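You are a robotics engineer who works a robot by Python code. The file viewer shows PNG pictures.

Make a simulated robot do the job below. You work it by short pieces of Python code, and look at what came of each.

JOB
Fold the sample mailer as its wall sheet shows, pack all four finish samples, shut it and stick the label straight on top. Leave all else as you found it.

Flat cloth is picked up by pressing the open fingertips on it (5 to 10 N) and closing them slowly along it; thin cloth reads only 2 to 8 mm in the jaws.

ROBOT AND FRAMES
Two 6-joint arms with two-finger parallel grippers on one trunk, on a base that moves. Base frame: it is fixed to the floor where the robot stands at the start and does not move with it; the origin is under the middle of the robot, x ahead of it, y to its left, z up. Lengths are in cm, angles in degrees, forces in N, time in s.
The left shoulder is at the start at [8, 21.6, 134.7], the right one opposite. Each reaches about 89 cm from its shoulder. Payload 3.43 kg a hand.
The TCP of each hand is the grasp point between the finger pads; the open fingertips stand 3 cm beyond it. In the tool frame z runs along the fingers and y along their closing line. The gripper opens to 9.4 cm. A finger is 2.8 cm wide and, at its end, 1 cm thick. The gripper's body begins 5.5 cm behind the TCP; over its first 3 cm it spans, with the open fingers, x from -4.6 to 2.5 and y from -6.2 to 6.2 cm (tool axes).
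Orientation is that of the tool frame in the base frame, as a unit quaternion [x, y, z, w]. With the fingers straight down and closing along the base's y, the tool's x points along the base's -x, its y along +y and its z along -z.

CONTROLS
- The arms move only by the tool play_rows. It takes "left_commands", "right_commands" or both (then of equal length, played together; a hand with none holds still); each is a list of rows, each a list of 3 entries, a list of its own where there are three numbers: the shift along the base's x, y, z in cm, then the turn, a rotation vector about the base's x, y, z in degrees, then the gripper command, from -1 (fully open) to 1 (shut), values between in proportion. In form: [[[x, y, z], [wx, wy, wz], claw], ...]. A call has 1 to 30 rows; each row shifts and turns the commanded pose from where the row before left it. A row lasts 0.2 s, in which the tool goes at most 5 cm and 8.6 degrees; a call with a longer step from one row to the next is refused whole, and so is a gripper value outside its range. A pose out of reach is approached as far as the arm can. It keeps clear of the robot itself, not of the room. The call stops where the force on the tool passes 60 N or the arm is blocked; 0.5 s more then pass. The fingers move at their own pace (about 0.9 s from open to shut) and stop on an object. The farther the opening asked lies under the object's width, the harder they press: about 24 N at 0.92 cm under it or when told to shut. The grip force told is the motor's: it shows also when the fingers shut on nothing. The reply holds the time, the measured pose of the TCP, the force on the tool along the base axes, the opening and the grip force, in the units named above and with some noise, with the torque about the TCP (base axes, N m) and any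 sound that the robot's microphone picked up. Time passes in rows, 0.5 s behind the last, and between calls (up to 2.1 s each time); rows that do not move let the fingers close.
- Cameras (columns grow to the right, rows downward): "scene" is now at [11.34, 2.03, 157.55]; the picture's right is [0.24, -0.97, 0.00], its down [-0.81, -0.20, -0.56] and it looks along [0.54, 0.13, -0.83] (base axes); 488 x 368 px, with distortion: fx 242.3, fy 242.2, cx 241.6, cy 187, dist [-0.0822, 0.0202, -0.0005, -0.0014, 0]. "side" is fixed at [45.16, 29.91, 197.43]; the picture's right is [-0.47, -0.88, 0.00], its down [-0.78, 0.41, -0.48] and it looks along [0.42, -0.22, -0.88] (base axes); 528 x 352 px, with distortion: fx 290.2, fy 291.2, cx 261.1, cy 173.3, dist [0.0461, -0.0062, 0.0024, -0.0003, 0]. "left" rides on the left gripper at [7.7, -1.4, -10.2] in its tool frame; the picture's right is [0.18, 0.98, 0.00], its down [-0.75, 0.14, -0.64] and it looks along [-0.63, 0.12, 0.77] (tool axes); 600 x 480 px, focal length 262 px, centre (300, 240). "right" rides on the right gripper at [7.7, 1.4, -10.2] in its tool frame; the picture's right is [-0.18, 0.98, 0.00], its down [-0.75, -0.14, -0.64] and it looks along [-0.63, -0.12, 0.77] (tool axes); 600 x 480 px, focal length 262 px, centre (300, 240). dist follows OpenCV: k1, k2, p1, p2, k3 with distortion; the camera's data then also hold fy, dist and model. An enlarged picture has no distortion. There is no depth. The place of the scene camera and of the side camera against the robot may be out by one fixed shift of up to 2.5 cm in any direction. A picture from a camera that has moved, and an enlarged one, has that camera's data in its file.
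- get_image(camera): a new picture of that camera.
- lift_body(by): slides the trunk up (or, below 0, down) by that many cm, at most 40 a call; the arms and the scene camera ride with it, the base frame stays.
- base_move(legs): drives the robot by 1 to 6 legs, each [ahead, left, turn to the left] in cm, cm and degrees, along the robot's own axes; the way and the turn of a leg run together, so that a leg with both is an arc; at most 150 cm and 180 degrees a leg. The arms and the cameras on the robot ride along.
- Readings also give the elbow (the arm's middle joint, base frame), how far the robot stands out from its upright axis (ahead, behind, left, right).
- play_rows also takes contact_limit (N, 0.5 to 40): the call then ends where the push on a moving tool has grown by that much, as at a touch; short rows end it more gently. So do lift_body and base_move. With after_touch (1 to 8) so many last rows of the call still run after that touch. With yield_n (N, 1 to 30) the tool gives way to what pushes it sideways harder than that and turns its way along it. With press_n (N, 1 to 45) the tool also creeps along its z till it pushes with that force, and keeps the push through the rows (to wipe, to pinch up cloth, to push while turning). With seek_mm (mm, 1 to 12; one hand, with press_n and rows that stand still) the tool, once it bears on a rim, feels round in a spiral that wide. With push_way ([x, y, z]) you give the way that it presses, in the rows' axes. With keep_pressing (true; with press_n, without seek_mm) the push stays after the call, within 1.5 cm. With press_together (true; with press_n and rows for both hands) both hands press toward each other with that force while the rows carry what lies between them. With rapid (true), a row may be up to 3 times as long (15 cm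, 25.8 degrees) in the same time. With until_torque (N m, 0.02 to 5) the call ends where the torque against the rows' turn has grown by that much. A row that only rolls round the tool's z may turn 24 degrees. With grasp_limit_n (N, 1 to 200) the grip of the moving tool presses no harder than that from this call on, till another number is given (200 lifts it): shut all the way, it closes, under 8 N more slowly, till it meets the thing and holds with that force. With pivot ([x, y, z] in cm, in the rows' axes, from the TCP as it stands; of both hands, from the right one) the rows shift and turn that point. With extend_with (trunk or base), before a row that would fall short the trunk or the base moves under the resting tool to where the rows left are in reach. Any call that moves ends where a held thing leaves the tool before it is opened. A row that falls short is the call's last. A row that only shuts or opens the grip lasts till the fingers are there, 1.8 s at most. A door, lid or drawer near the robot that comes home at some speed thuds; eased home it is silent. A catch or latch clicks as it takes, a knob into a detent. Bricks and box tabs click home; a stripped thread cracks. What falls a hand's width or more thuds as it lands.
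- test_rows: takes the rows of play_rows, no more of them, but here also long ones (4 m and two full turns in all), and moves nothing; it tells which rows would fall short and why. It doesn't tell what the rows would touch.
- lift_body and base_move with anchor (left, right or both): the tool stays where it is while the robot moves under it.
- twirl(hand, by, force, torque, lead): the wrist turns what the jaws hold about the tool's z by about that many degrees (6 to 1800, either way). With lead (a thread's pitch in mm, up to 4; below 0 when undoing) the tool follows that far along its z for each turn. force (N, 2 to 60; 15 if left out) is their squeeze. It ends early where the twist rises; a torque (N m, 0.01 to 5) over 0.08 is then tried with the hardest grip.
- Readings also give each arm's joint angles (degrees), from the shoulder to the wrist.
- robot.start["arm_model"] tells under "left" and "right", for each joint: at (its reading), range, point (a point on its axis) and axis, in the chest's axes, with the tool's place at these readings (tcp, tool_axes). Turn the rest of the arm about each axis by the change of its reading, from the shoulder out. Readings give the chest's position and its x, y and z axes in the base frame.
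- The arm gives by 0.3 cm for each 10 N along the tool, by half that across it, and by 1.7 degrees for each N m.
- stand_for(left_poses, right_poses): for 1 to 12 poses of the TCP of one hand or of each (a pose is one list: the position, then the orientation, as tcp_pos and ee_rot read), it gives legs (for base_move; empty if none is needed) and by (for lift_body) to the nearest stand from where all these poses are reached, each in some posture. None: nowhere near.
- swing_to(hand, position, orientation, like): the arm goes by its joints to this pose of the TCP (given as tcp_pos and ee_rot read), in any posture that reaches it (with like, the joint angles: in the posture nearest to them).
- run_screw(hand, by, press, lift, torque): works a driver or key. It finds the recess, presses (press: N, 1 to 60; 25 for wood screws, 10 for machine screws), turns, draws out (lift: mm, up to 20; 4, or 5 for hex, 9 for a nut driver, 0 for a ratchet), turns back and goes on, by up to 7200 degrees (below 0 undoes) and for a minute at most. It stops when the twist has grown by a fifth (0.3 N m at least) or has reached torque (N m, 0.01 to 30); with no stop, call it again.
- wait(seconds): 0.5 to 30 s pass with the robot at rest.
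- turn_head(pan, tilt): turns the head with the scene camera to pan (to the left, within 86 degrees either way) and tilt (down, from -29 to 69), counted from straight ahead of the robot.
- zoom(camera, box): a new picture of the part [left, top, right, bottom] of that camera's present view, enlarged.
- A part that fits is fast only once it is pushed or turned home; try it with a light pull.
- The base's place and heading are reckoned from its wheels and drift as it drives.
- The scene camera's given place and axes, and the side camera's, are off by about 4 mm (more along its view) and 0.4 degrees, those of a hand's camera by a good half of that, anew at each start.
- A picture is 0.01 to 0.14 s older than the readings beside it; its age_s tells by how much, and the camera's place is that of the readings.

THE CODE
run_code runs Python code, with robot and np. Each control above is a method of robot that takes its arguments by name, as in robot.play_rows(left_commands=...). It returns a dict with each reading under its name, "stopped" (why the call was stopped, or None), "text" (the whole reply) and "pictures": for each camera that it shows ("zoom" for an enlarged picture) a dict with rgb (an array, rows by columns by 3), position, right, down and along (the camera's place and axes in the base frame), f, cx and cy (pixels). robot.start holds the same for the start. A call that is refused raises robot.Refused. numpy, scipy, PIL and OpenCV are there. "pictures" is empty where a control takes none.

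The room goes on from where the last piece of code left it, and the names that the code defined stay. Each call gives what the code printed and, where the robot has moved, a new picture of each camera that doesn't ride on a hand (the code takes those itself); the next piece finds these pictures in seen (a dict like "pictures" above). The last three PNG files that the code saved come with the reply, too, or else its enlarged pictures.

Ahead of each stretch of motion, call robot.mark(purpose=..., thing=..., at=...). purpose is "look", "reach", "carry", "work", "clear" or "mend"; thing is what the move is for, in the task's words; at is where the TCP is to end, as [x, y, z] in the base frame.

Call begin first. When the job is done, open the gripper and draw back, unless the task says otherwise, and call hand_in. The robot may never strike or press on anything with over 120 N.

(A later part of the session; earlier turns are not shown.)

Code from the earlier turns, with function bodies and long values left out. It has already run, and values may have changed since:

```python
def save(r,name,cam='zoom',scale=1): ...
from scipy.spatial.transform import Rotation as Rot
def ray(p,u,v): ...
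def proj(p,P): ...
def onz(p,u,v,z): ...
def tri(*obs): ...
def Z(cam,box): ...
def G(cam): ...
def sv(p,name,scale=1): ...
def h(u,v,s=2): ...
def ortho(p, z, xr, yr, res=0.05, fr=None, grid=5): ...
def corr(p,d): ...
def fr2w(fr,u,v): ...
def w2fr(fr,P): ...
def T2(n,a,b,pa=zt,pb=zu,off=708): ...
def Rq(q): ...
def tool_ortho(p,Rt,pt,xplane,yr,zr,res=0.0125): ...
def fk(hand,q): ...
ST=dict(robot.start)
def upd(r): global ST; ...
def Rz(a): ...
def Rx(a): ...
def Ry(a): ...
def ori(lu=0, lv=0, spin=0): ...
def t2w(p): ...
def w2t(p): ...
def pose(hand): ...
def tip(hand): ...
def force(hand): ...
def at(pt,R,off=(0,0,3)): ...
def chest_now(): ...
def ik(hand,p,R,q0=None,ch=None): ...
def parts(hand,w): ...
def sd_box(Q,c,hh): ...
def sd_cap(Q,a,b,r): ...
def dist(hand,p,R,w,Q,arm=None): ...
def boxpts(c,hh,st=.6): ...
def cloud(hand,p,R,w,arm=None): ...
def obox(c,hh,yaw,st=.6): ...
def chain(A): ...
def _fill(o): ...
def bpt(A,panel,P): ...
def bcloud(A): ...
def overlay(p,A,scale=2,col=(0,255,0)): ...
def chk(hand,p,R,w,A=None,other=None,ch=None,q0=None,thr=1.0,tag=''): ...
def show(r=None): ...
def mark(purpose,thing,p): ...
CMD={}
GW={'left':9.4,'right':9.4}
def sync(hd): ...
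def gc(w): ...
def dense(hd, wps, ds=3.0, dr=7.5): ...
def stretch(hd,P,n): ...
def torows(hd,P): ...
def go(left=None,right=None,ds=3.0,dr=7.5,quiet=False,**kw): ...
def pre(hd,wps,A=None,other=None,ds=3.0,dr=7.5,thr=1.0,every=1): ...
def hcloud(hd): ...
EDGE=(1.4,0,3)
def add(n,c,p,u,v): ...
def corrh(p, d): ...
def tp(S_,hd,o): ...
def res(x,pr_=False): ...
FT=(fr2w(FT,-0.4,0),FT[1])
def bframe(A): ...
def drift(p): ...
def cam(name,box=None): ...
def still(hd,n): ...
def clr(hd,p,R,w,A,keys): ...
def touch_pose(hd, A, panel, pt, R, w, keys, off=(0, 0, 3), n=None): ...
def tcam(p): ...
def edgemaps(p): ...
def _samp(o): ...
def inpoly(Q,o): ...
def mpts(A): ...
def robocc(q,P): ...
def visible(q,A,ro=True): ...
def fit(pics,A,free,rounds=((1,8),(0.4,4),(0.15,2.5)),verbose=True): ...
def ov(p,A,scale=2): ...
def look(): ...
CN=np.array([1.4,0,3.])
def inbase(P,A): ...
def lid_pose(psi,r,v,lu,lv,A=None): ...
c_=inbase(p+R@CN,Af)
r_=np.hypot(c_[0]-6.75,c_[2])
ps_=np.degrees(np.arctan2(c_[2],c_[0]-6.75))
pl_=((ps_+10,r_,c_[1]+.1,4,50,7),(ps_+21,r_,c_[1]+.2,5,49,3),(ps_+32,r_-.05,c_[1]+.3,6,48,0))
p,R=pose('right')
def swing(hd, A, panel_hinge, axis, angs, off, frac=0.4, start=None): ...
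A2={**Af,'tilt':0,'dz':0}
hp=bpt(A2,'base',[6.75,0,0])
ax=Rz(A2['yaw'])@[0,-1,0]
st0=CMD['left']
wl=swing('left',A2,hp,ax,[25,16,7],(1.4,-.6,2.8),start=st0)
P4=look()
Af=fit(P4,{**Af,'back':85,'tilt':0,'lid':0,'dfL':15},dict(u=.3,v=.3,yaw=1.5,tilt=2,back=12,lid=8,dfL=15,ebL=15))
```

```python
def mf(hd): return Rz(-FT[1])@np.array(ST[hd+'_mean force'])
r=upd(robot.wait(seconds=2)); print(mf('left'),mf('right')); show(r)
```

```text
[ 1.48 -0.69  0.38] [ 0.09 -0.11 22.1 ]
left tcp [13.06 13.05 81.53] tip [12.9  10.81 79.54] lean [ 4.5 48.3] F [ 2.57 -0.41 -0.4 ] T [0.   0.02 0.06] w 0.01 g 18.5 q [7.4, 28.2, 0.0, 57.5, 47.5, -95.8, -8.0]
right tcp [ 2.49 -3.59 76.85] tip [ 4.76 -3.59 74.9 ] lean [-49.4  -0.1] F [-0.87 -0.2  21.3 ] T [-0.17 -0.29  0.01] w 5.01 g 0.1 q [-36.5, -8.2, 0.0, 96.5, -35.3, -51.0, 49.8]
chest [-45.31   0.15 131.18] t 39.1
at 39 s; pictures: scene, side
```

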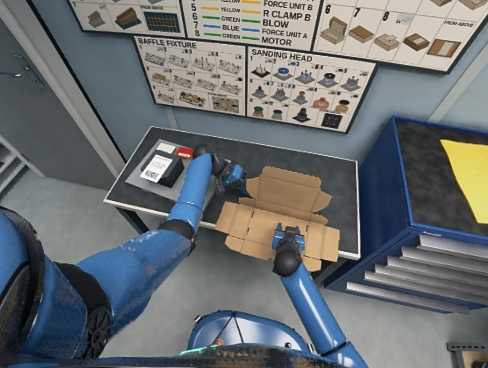

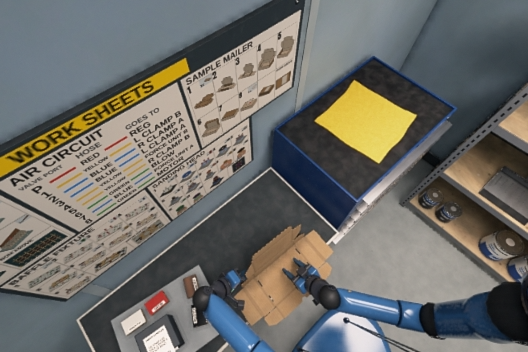

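```python
def parts(hand,w):
    s=-1 if hand=='left' else 1; P={}
    for n,g in (('a',1),('b',-1)):
        P['tip'+n]=([0,g*(w/2+.45),1.65],[1.4,.45,1.35]); P['fin'+n]=([0,g*(w/2+.72),-2.6],[1.4,.72,2.9])
    P['body']=([0,0,-7],[2.5,max(4.9,w/2+1.55),1.5]); P['hous']=([0,0,-10.5],[2.6,4.9,2.1]); P['cube']=([-3.6,0,-7.2],[1.1,1.6,1.9])
    P['cam']=([8.6,s*1.55,-11.3],[1.9,1.8,1.9]); P['stalk']=([5.5,s*1,-13],[2.5,1,1.3])
    return P
A2={**Af,'tilt':0,'dz':0,'lid':2.5,'dfL':12,'ebL':0}
pR,RR=CMD['right']; eH=pR+RR@EDGE; print('cmd edge',eH,'meas',pose('right')[0]+pose('right')[1]@EDGE)
Rh65=ori(-64); pH=at([3.88,-3.56,73.85],Rh65,EDGE)
chk('right',pH,Rh65,5,{**A2,'back':138},thr=1.5)
for th in (130,135,138,141): print(th,clr('right',pH,Rh65,5,{**A2,'back':th},['lid','tuck','dfR']))
oc=cloud('right',pH,Rh65,5,ik('right',pH,Rh65)[3]); wl=[]
for th,lu,lv,v,ul in ((86,5,47,8.6,14.2),(96,2,46,8.6,14.2),(106,-1,45,8.6,14.2),(116,-4,44,8.6,14.2),(126,-7,43,8.6,14.2),(133,-9,42,8.6,14.2),(138,-10,42,8.6,14.2)):
    Ab={**A2,'back':th}; R=ori(lu,lv,-3); p,d=touch_pose('left',Ab,'lid',[ul,v],R,0,['lid','dfL','back','ebL'],off=CN); wl.append((p,R,0,1.0))
    q,_=chk('left',p,R,0,Ab,oc,tag='%d d%.1f %s'%(th,d,p),thr=.5)
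print(CMD['left'][0])
```

```text
cmd edge [ 3.77 -3.41 73.86] meas [ 3.85 -3.58 73.84]
 right q [-41 -11  90 -63 -41  76] err0.0 mg55 table:tipa0.3,fina1.3,tipb0.3,finb1.3 | base:tipa0.1,fina1.2,tipb0.1,finb1.2 | front:cam1.4 | back:tipb1.4 | lid:tipb1.4,cube0.2 | tuck:cube1.1
130 2.097172494664067
135 0.8965180924883941
138 0.16270106068715684
141 -0.49328823695113755
86 d0.6 [13.4   9.95 83.12] left q [  4  29  60  47 -96  -4] err0.0 mg19 dfL:body0.1
96 d0.2 [11.55 10.04 83.23] left q [  4  23  70  46 -97  -2] err0.0 mg18 lid:tipa0.1,tipb0.2 | dfL:tipa0.2,tipb0.3
106 d0.2 [10.21 10.09 83.12] left q [  4  19  77  45 -96  -2] err0.0 mg19 lid:tipa0.1,tipb0.2 | dfL:tipa0.2
116 d0.3 [ 8.92 10.13 82.82] left q [  3  15  82  44 -94  -2] err0.0 mg21 lid:tipa0.1,tipb0.3 | dfL:tipa0.3
126 d0.4 [ 7.72 10.17 82.34] left q [  3  11  86  43 -92  -2] err0.0 mg23 lid:tipa0.1,tipb0.4 | dfL:tipa0.3
133 d0.5 [ 6.93 10.18 81.9 ] left q [  3   9  89  42 -90  -3] err0.0 mg25 lid:tipa0.1,tipb0.5 | dfL:tipa0.4
138 d0.5 [ 6.43 10.2  81.5 ] left q [  3   8  90  42 -89  -4] err0.0 mg26 lid:tipa0.1 | dfL:tipa0.4
[13.13 13.02 81.57]
at 39 s; pictures: none, as the robot has not moved
```

```python
wl=[]
for th,lu,lv,v,ul in ((88,8,48,10.0,14.0),(98,4,46,8.9,14.2),(108,0,45,8.6,14.2),(118,-4,44,8.6,14.2),(127,-7,43,8.6,14.2),(133,-9,42,8.6,14.2),(137,-10,42,8.6,14.2)):
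    Ab={**A2,'back':th}; R=ori(lu,lv,-3); p,d=touch_pose('left',Ab,'lid',[ul,v],R,0,['lid','dfL','back','ebL'],off=CN); wl.append((p,R,0,1.3))
pR,RR=CMD['right']; eH=pR+RR@EDGE
Rh65=Ry(-15)@RR
wr=[(at(eH+[0,0,.08],Rh65,EDGE),Rh65,5)]
mark('work','sample mailer',wl[-1][0])
go(left=wl[:3],right=wr,quiet=True)
r=go(left=wl[3:]+[wl[-1]]*3)
print(mf('left'),mf('right'))
P4=look(); Af=fit(P4,{**Af,'back':137,'tilt':0,'lid':2,'dfL':12},dict(u=.3,v=.3,yaw=1.5,tilt=2,back=10,lid=8,dfL=15,ebL=15))
sv(ov(P4[0],Af),'a.png'); sv(ov(P4[2],Af),'b.png'); sv(ov(P4[1],Af),'c.png')
```

```text
left tcp [ 6.62 10.17 81.59] tip [ 7.1   8.15 79.42] lean [-12.7  42.8] F [ 3.35 -0.19  2.1 ] T [-0.02 -0.07  0.06] w 0.01 g 19.5 q [3.1, 7.7, 0.0, 90.1, 42.7, -88.6, -3.7]
right tcp [ 1.85 -3.47 76.47] tip [ 4.55 -3.45 75.17] lean [-64.4  -0.7] F [-0.4  -0.83 21.1 ] T [-0.1  -0.38 -0.01] w 5.01 g 0.0 q [-41.0, -10.9, 0.0, 89.9, -63.2, -41.2, 76.7]
chest [-45.3    0.17 131.18] t 42.5
>> left joints allow a turn about the tool's z of: [160.0, -170.0]
left meas-cmd [ 0.1  -0.03  0.01] [-0.4  -0.35 -0.05]
[3.37 0.1  2.24] [-0.3   0.15 20.27]
{'u': 3.74, 'v': -0.15, 'yaw': -2.88, 'back': 132.55, 'tilt': 2.92, 'lid': 5.09, 'dfL': 10.64, 'dz': -0.06, 'ebL': -1.55} cost 0.48
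at 43 s; pictures: scene, side, a.png, b.png, c.png
```

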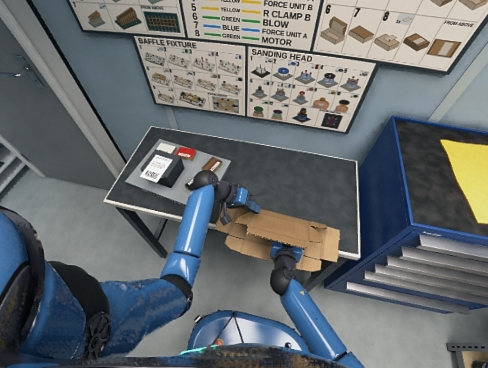

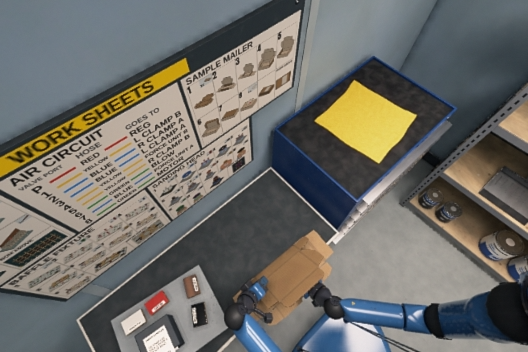

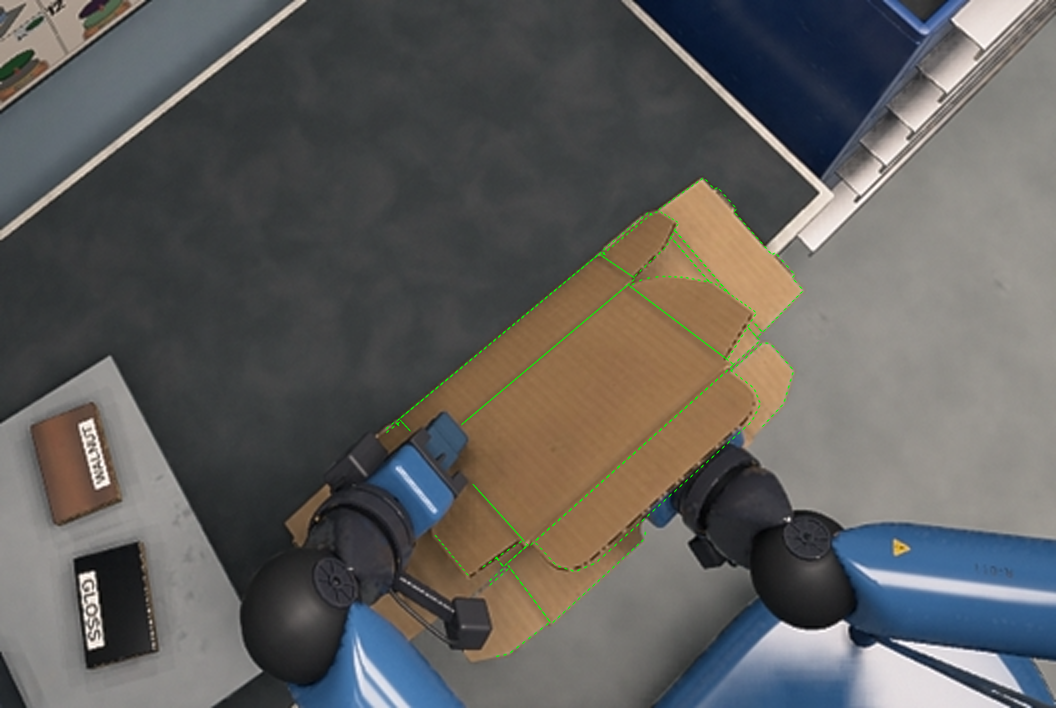

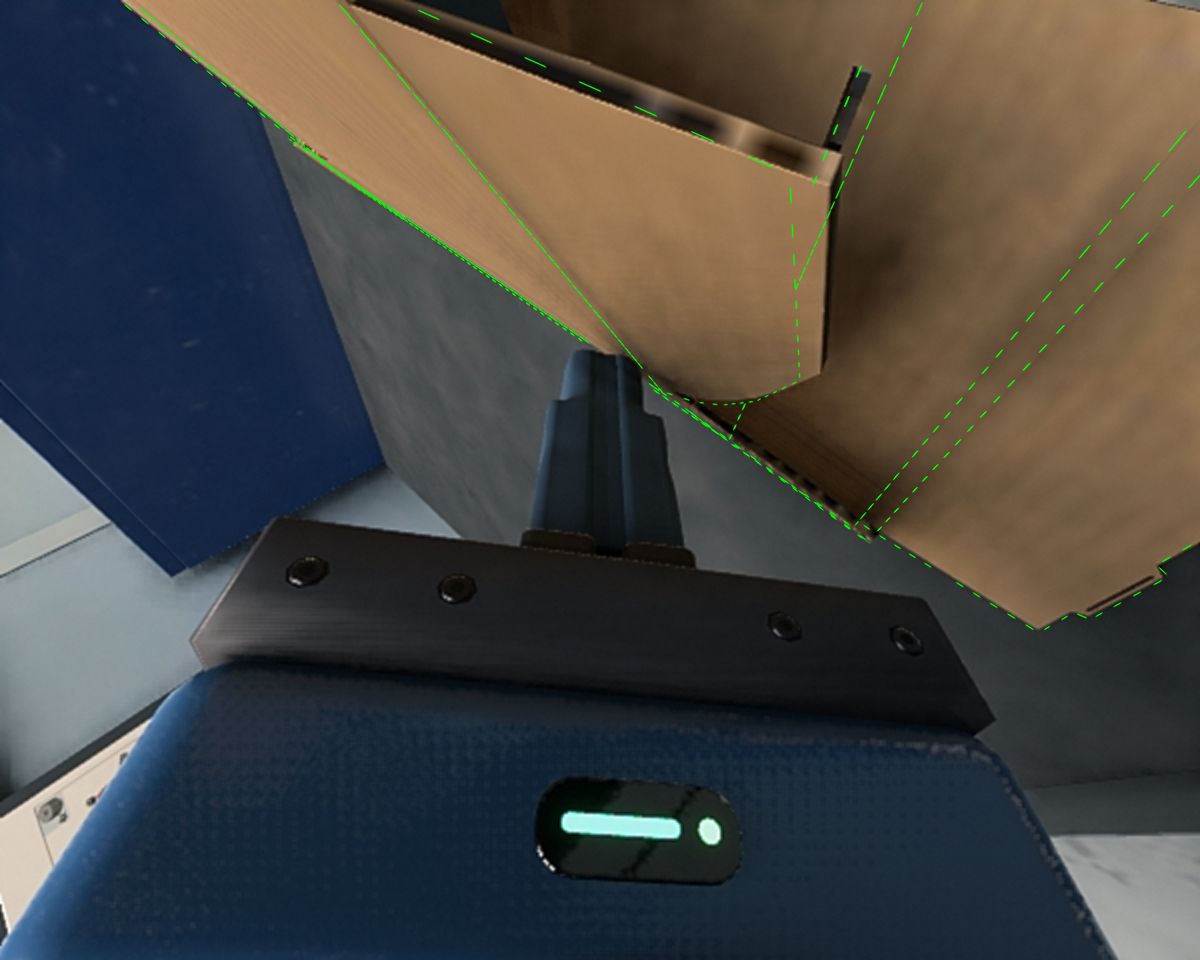

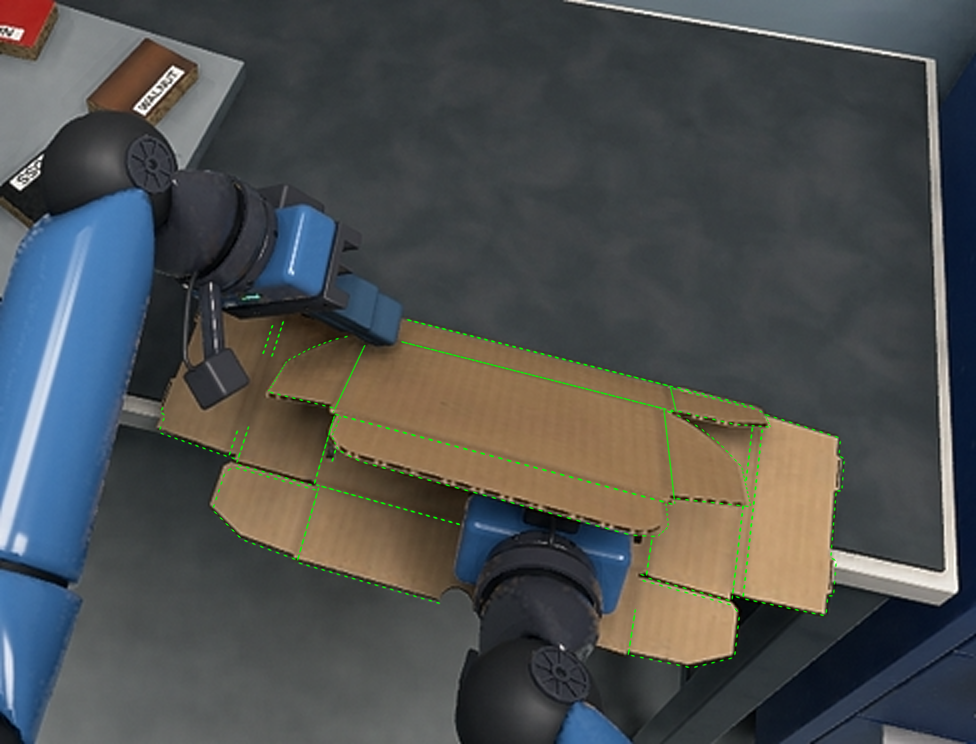

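```python
wl=[]
for th,lu,lv,v,ul in ((122,-5,43,8.7,14.2),(106,1,45,9.0,14.2),(92,6,46,9.6,14.3),(80,8,46,11.2,14.8),(72,8,45,14,15.2)):
    Ab={**A2,'back':th}; R=ori(lu,lv,-3); p,d=touch_pose('left',Ab,'lid',[ul,v],R,0,['lid','dfL','back','ebL'],off=CN); wl.append((p,R,0,2.0)); print(p,d)
R=ori(3,38,-3); wl.append((at([14.5,18.5,82],R),R,0,2.5))
pR,RR=CMD['right']; eH=pR+RR@EDGE; Rn=Ry(24)@RR
mark('clear','sample mailer',wl[-1][0])
r=go(left=wl,right=[(at(eH-[0,0,.05],Rn,EDGE),Rn,5)])
P4=look(); Af=fit(P4,{**Af,'back':86,'tilt':0,'lid':0,'dfL':10},dict(u=.3,v=.3,yaw=1.5,back=14,lid=8,dfL=15,ebL=15))
sv(ov(P4[0],Af),'a.png'); sv(ov(P4[2],Af),'b.png'); sv(ov(P4[1],Af),'c.png')
```

```text
[ 8.24 10.23 82.55] 0.3727746706979221
[10.33 10.46 83.08] 0.24474546145672868
[12.23 10.96 83.25] 0.11326871522919561
[13.89 12.45 83.59] -0.01654470687064729
[14.36 15.16 84.  ] -0.9118163337245152
left tcp [14.78 20.21 84.21] tip [14.64 18.35 81.86] lean [ 3.4 38.3] F [ 0.15 -0.65  0.4 ] T [ 0.06  0.01 -0.05] w 0.01 g 18.5 q [12.0, 31.5, 0.0, 61.6, 37.6, -102.5, -9.8]
right tcp [ 3.02 -3.35 76.84] tip [ 4.96 -3.34 74.55] lean [-40.3  -0.3] F [ 1.54  1.28 21.1 ] T [-0.06 -0.23 -0.02] w 5.01 g 0.0 q [-33.6, -5.0, 0.0, 97.7, -24.3, -59.8, 39.6]
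chest [-45.29   0.18 131.18] t 45.8
>> left joints allow a turn about the tool's z of: [160.0, -180.0]
>> right joints allow a turn about the tool's z of: [130.0, -210.0]
left meas-cmd [ 0.13 -0.14 -0.15] [-0.27 -0.2  -0.12]
right meas-cmd [ 0.12  0.07 -0.24] [-0.02  0.12  0.3 ]
{'u': 3.76, 'v': 0.23, 'yaw': -3.52, 'back': 65.28, 'tilt': 0, 'lid': -1.65, 'dfL': 15.11, 'dz': -0.06, 'ebL': -2.33} cost 0.43
at 46 s; pictures: scene, side, a.png, b.png, c.png
```

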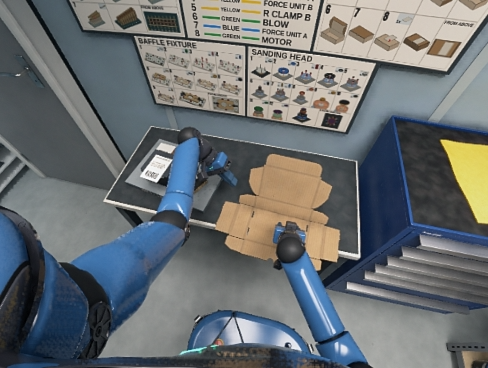

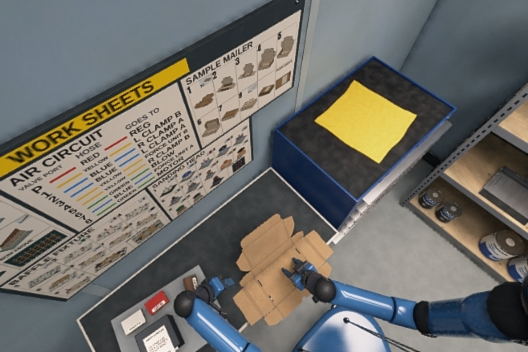

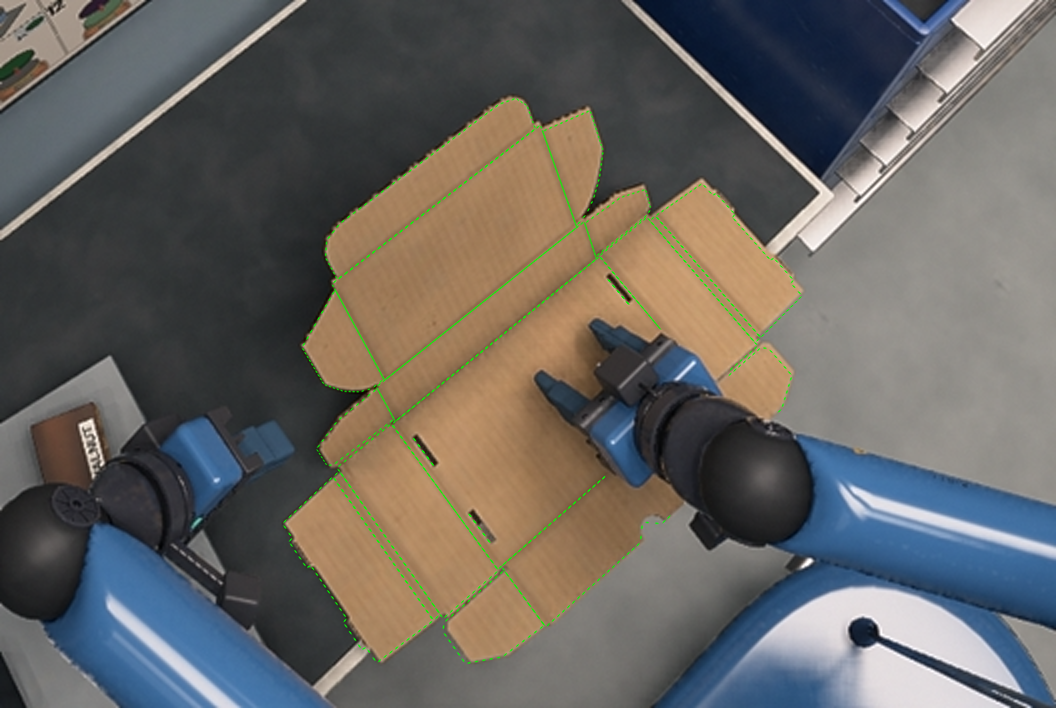

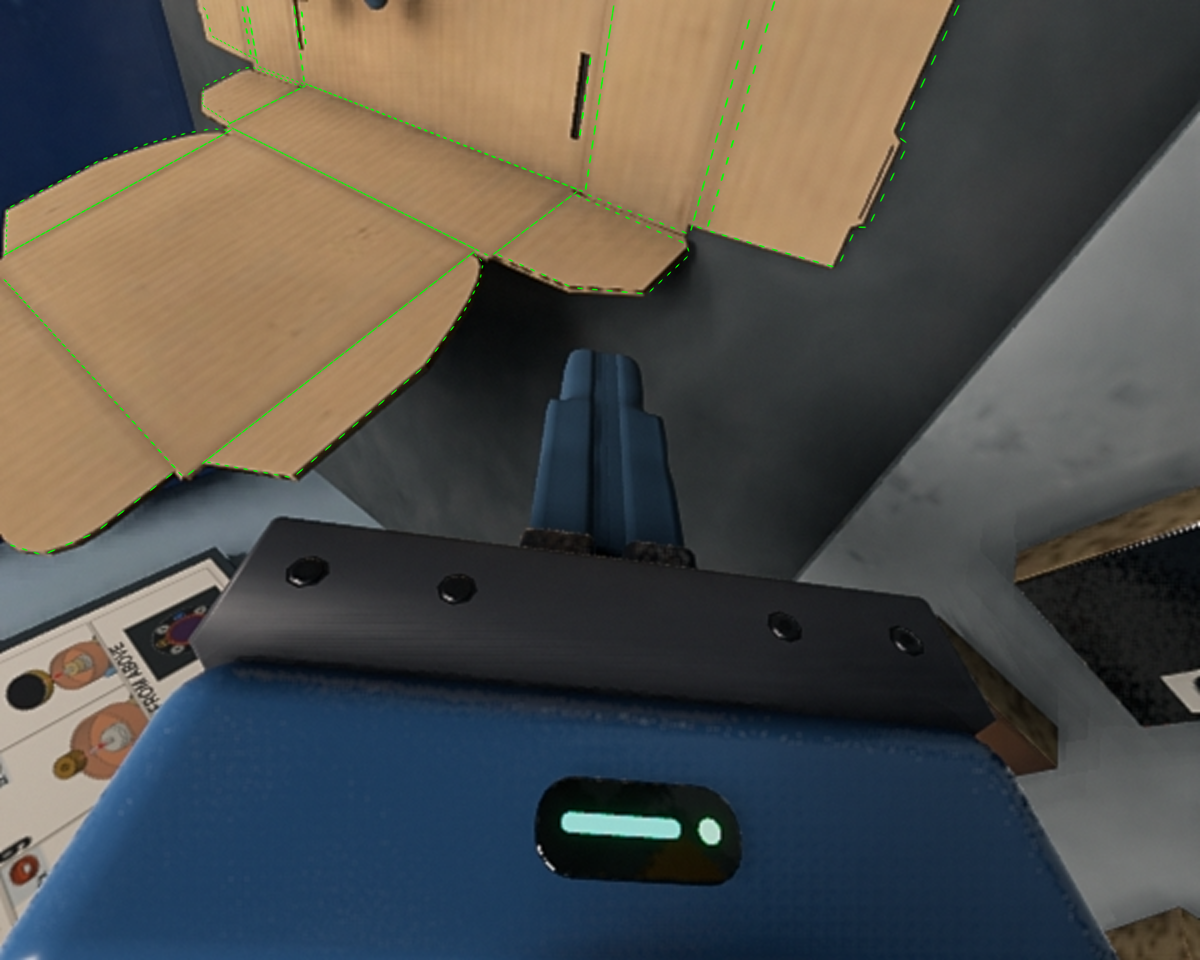

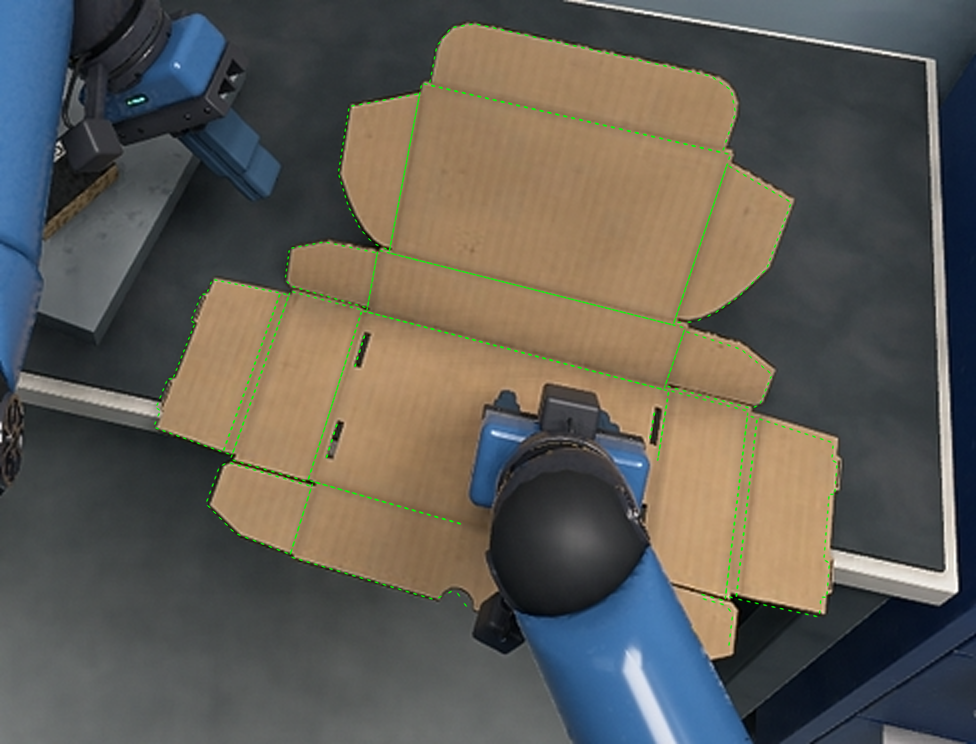

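```python
P4=look(); Af=fit(P4,{**Af,'u':3.66,'v':-.2,'yaw':-3,'dz':0},dict(u=.3,v=.3,yaw=1.,back=4,lid=4,dfL=6,dz=.15),rounds=((.6,3),(.2,2)))
A3={**Af,'dz':0,'tilt':0,'ebL':0}
pR,RR=CMD['right']; eH=pR+RR@EDGE; RH=Ry(32)@RR; pH=at(eH,RH,EDGE)
print(eH,inbase(eH,A3)); qh,arm=chk('right',pH,RH,5,{**A3,'front':165},thr=1.5); oc=cloud('right',pH,RH,5,arm)
TOP=np.array([-1.4,0,3.])
def front_pose(th,lu,lv,v=8.3,A=A3):
    Ab={**A,'front':th}; R=ori(lu,lv,A['yaw'])
    p,d=touch_pose('left',Ab,'front',[-10.75,v],R,0,['front','efL'],off=TOP); return p,R,d
wf=[]
for th,lu,lv in ((0,-48,6),(12,-48,6),(25,-47,7),(40,-46,8),(55,-44,9),(70,-41,10),(85,-38,11),(100,-34,12),(115,-30,13),(130,-26,14),(145,-21,14),(158,-16,14),(168,-12,14)):
    p,R,d=front_pose(th,lu,lv); wf.append((p,R,0,1.2)); chk('left',p,R,0,{**A3,'front':th},oc,tag='%d d%.1f %s'%(th,d,p+R@TOP),thr=.5)
```

```text
{'u': 3.64, 'v': -0.3, 'yaw': -2.96, 'back': 64.51, 'tilt': 0, 'lid': -2.63, 'dfL': 9.29, 'dz': 0.07, 'ebL': -2.33} cost 0.44
[ 3.77 -3.41 73.89] [ 0.29 -3.13  0.1 ]
 right q [-25  12  86  -3 -90  25] err0.0 mg25 table:tipa0.3,tipb0.3 | base:tipa0.1,tipb0.1
0 d1.3 [-6.56  8.46 72.52] left q [-42 -28 106 -39 -42  60] err0.0 mg38 front:tipa0.1,tipb0.1
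12 d0.8 [-6.65  8.46 73.79] left q [-42 -29 108 -38 -44  59] err0.0 mg37 front:tipa0.1,tipb0.1
25 d0.5 [-6.41  8.45 75.  ] left q [-40 -29 111 -33 -45  53] err0.0 mg36 front:tipa0.1,tipb0.1
40 d0.2 [-5.76  8.42 76.21] left q [-37 -29 114 -28 -45  47] err0.0 mg33 front:tipa0.1,tipb0.1
55 d0.1 [-4.94  8.38 77.01] left q [-34 -28 116 -21 -47  39] err0.0 mg31 front:tipa0.1,tipb0.1
70 d0.1 [-4.01  8.33 77.52] left q [-30 -26 117 -14 -51  32] err0.0 mg30 front:tipa0.1,tipb0.1
85 d0.1 [-3.    8.28 77.78] left q [-26 -23 117  -8 -55  26] err0.0 mg30 front:tipa0.1,tipb0.1
100 d0.1 [-1.94  8.22 77.75] left q [-23 -20 117  -2 -61  20] err0.0 mg30 front:tipa0.1,tipb0.1
115 d0.1 [-0.95  8.17 77.46] left q [-20 -17 115   2 -66  17] err0.0 mg32 front:tipa0.1,tipb0.1
130 d0.1 [-0.07  8.12 76.94] left q [-17 -14 113   6 -71  14] err0.0 mg34 front:tipa0.1,tipb0.1
145 d0.2 [ 0.63  8.09 76.23] left q [-16 -10 110   8 -76  13] err0.0 mg37 front:tipa0.1,tipb0.2
158 d0.2 [ 1.07  8.06 75.5 ] left q [-15  -6 107   9 -82  12] err0.0 mg33 front:tipa0.1,tipb0.3
168 d0.3 [ 1.3   8.05 74.92] left q [-14  -4 104  11 -85  11] err0.0 mg30 base:tipa0.3 | front:tipa0.1,tipb0.3
at 46 s; pictures: 140_zoom.png, 141_zoom.png
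```

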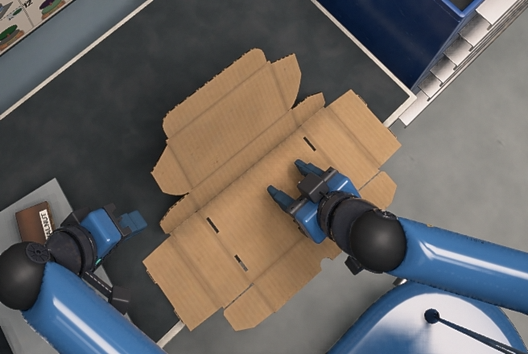

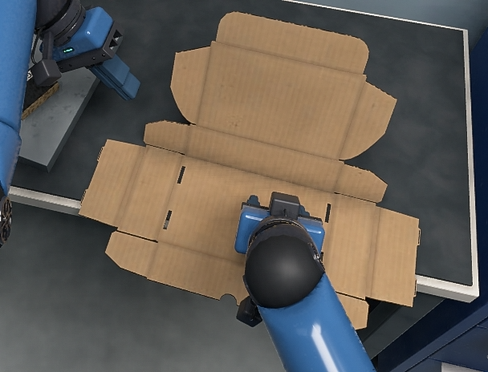

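```python
Ra=ori(-15,22,-3); Rb=ori(-42,9,-3); R0=wf[0][1]
wa=[(at([4,17.5,81],Ra),Ra,0),(at([-8.5,11,78],Rb),Rb,0),(wf[0][0]+[-3.2,.4,1.5],R0,0),(wf[0][0]+[-2.2,0,-.4],R0,0,1.6),(wf[0][0]+[-.2,0,-.6],R0,0,1.2)]
pre('left',wa,A3,oc)
def test(hd,wps):
    P=dense(hd,wps); 
    while len(P)>30: P=P[::-1][::2][::-1]
    print(robot.test_rows(**{hd+'_commands':torows(hd,P)})['text'])
test('left',wa+wf[:3])
```

```text
0 left q [  11   23   77   35 -103   -7] err0.0 mg12 
1 left q [  10   15   89   31 -102   -6] err0.0 mg13 
2 left q [  9   8  99  28 -99  -5] err0.0 mg16 
3 left q [  7   1 108  24 -96  -5] err0.0 mg19 
4 left q [  5  -5 114  21 -90  -4] err0.0 mg25 
5 left q [  1 -12 118  18 -82  -3] err0.0 mg29 
6 left q [ -3 -18 121  14 -74   0] err0.0 mg26 
7 left q [ -9 -24 123   8 -64   5] err0.0 mg24 
8 left q [-18 -29 124  -1 -56  15] err0.0 mg23 
9 left q [-29 -33 123 -15 -50  32] err0.0 mg24 
10 left q [-36 -34 119 -24 -47  43] err0.0 mg28 
11 left q [-42 -33 115 -34 -46  55] err0.0 mg32 
12 left q [-49 -32 111 -43 -48  68] err0.0 mg34 
13 left q [-48 -31 108 -43 -46  68] err0.0 mg35 
14 left q [-47 -30 106 -44 -45  68] err0.0 mg36 
15 left q [-45 -29 105 -42 -43  65] err0.0 mg37 
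16 left q [-42 -28 104 -40 -42  62] err0.0 mg38 front:tipa0.7,fina1.0,tipb0.7,finb1.0
every row is in reach
at 46 s; pictures: scene, side
```

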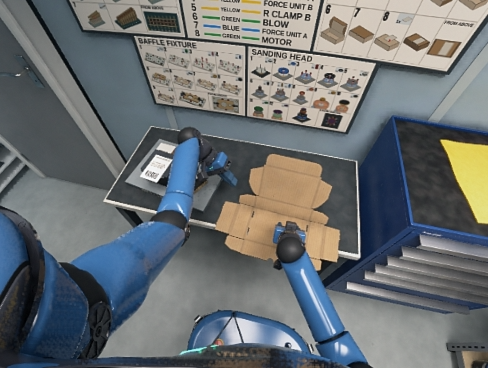

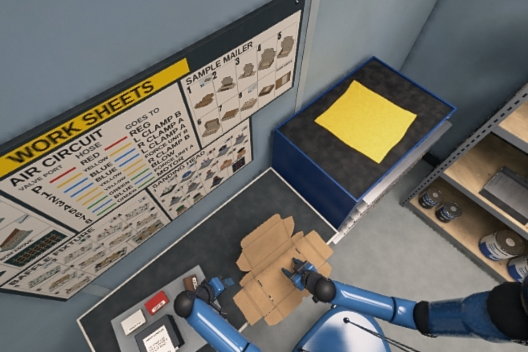

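```python
mark('reach','sample mailer',wa[-1][0])
go(left=wa,right=[(pH+[0,0,-.3],RH,5)],ds=3.5)
mark('work','sample mailer',wf[4][0])
r=go(left=wf[:5]+[wf[4]]*2); print(mf('left'),mf('right'))
P4=look(); Af=fit(P4,{**A3,'front':52},dict(u=.3,v=.3,yaw=1.5,front=14,back=3))
sv(ov(P4[0],Af),'a.png'); sv(ov(P4[2],Af),'b.png'); sv(ov(P4[1],Af),'c.png')
```

```text
left tcp [-9.95  8.61 72.74] tip [-7.71  8.32 70.76] lean [-48.5   8.1] F [-0.12 -0.07 -0.4 ] T [-0.01  0.    0.02] w 0.01 g 18.6 q [-42.7, -27.7, 0.0, 104.0, -41.1, -41.5, 62.6]
right tcp [ 4.95 -3.3  76.85] tip [ 5.32 -3.29 73.87] lean [-7.1 -0.1] F [-2.21  2.79 26.3 ] T [-0.06  0.39 -0.04] w 4.96 g 0.2 q [-24.3, 12.9, 0.0, 84.6, -2.7, -91.3, 24.1]
chest [-45.35   0.2  131.19] t 49.3
>> left joints allow a turn about the tool's z of: [230.0, -110.0]
>> right joints allow a turn about the tool's z of: [140.0, -190.0]
left meas-cmd [-0.03 -0.15 -0.13] [-0.01 -0.32 -0.09]
right meas-cmd [0.23 0.12 0.09] [0.04 1.37 0.08]
left tcp [-8.36  8.87 78.11] tip [-6.29  8.43 75.99] lean [-44.3  11.8] F [-4.34  0.32 -4.2 ] T [ 0.07  0.18 -0.04] w 0.01 g 18.5 q [-34.0, -28.0, 0.0, 115.7, -21.1, -47.1, 39.7]
right tcp [ 4.96 -3.3  76.85] tip [ 5.33 -3.3  73.87] lean [-7.1 -0.1] F [-2.22  1.46 24.9 ] T [-0.07  0.31 -0.04] w 4.96 g 0.1 q [-24.3, 12.9, 0.0, 84.6, -2.7, -91.3, 24.1]
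chest [-45.36   0.22 131.19] t 51.5
>> left joints allow a turn about the tool's z of: [210.0, -130.0]
left meas-cmd [-0.34  0.08 -0.05] [-0.26  0.05 -0.23]
[-4.36 -0.16 -5.16] [-2.24  2.65 25.99]
{'u': 3.79, 'v': -0.33, 'yaw': -2.88, 'back': 66.54, 'tilt': 0, 'lid': -2.63, 'dfL': 9.29, 'dz': 0, 'ebL': 0, 'front': 50.81} cost 0.45
at 52 s; pictures: scene, side, a.png, b.png, c.png
```

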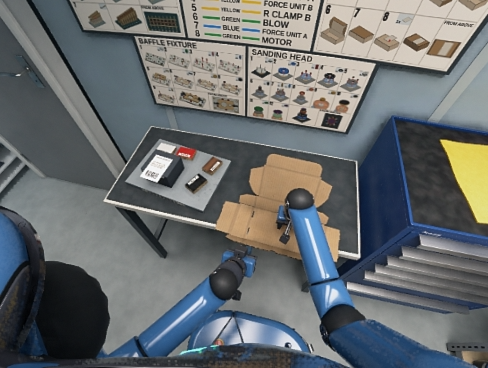

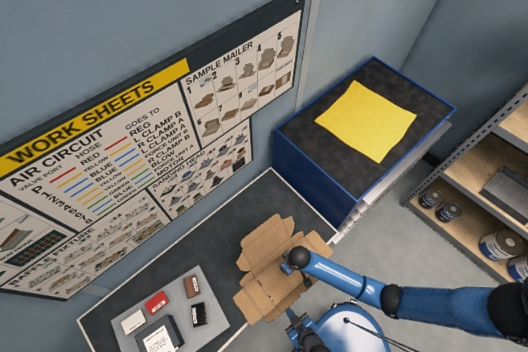

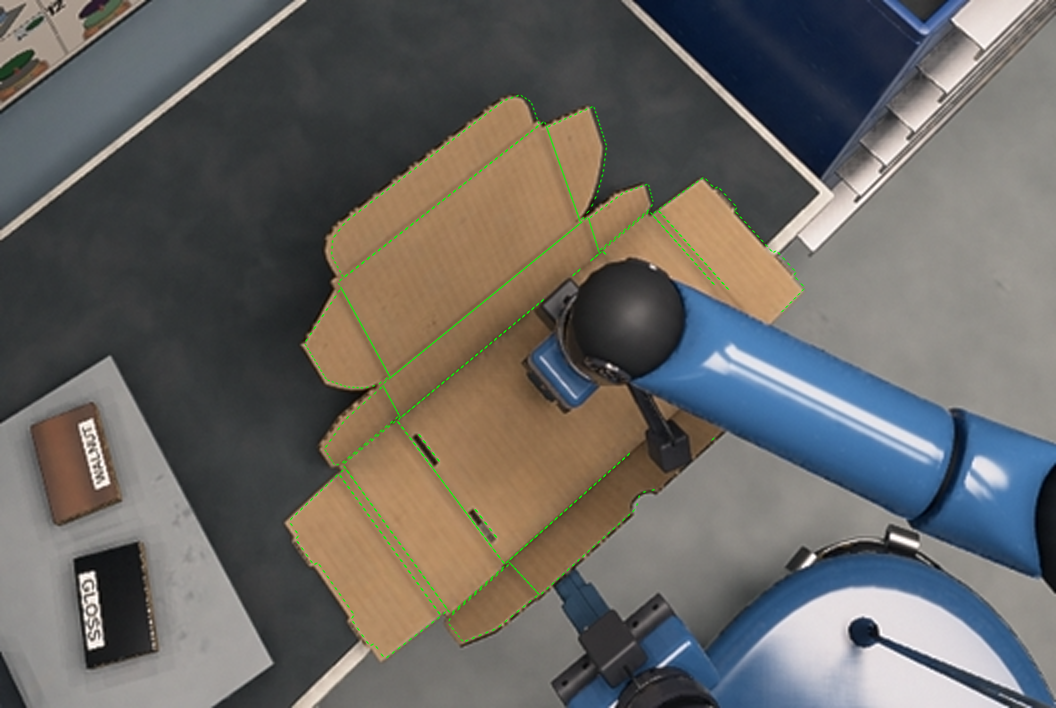

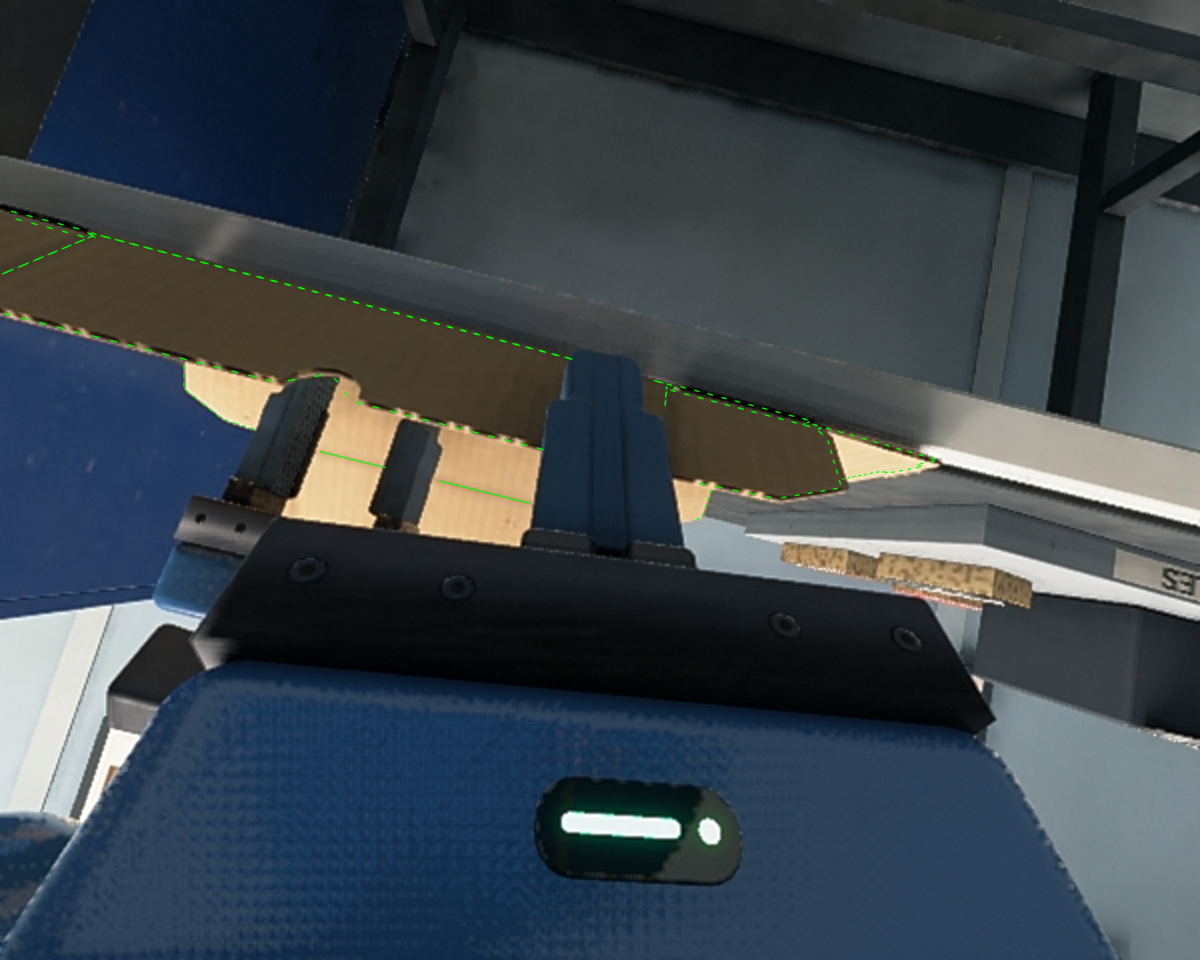

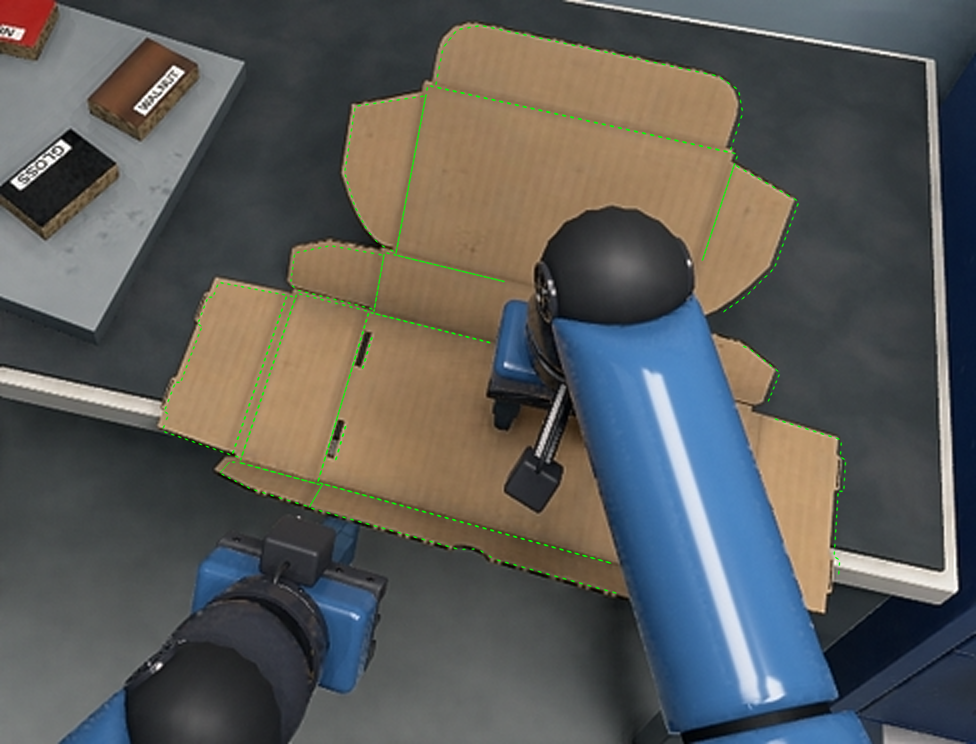

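```python
mark('work','sample mailer',wf[-1][0])
r=go(left=wf[5:]+[wf[-1]]*4); print(mf('left'),mf('right'))
P4=look(); Af=fit(P4,{**A3,'front':163},dict(u=.3,v=.3,yaw=1.5,front=12,back=3,efL=10))
sv(ov(P4[0],Af),'a.png'); sv(ov(P4[3],Af),'b.png'); sv(ov(P4[2],Af),'c.png')
```

```text
left tcp [-0.96  8.59 77.92] tip [-0.31  7.83 75.09] lean [-13.   14.9] F [-7.38  0.54 14.3 ] T [-0.02 -0.09  0.02] w 0.01 g 18.9 q [-14.0, -4.2, 0.0, 105.2, 11.0, -85.1, 11.5]
right tcp [ 4.94 -3.31 76.87] tip [ 5.34 -3.31 73.9 ] lean [-7.7  0. ] F [ 3.52  2.24 24.8 ] T [-0.09  0.19 -0.01] w 4.96 g 0.1 q [-24.4, 12.6, 0.0, 84.9, -3.0, -90.7, 24.3]
chest [-45.5    0.26 131.12] t 54.4
>> left joints allow a turn about the tool's z of: [180.0, -160.0]
left meas-cmd [-0.28 -0.22  0.46] [-0.62 -0.79 -0.17]
[-13.36   1.39  22.8 ] [ 5.02  2.   22.73]
{'u': 3.73, 'v': 0.09, 'yaw': -3.3, 'back': 65.83, 'tilt': 0, 'lid': -2.63, 'dfL': 9.29, 'dz': 0, 'ebL': 0, 'front': 153.3, 'efL': 7.5} cost 0.43
at 55 s; pictures: scene, side, a.png, b.png, c.png
```

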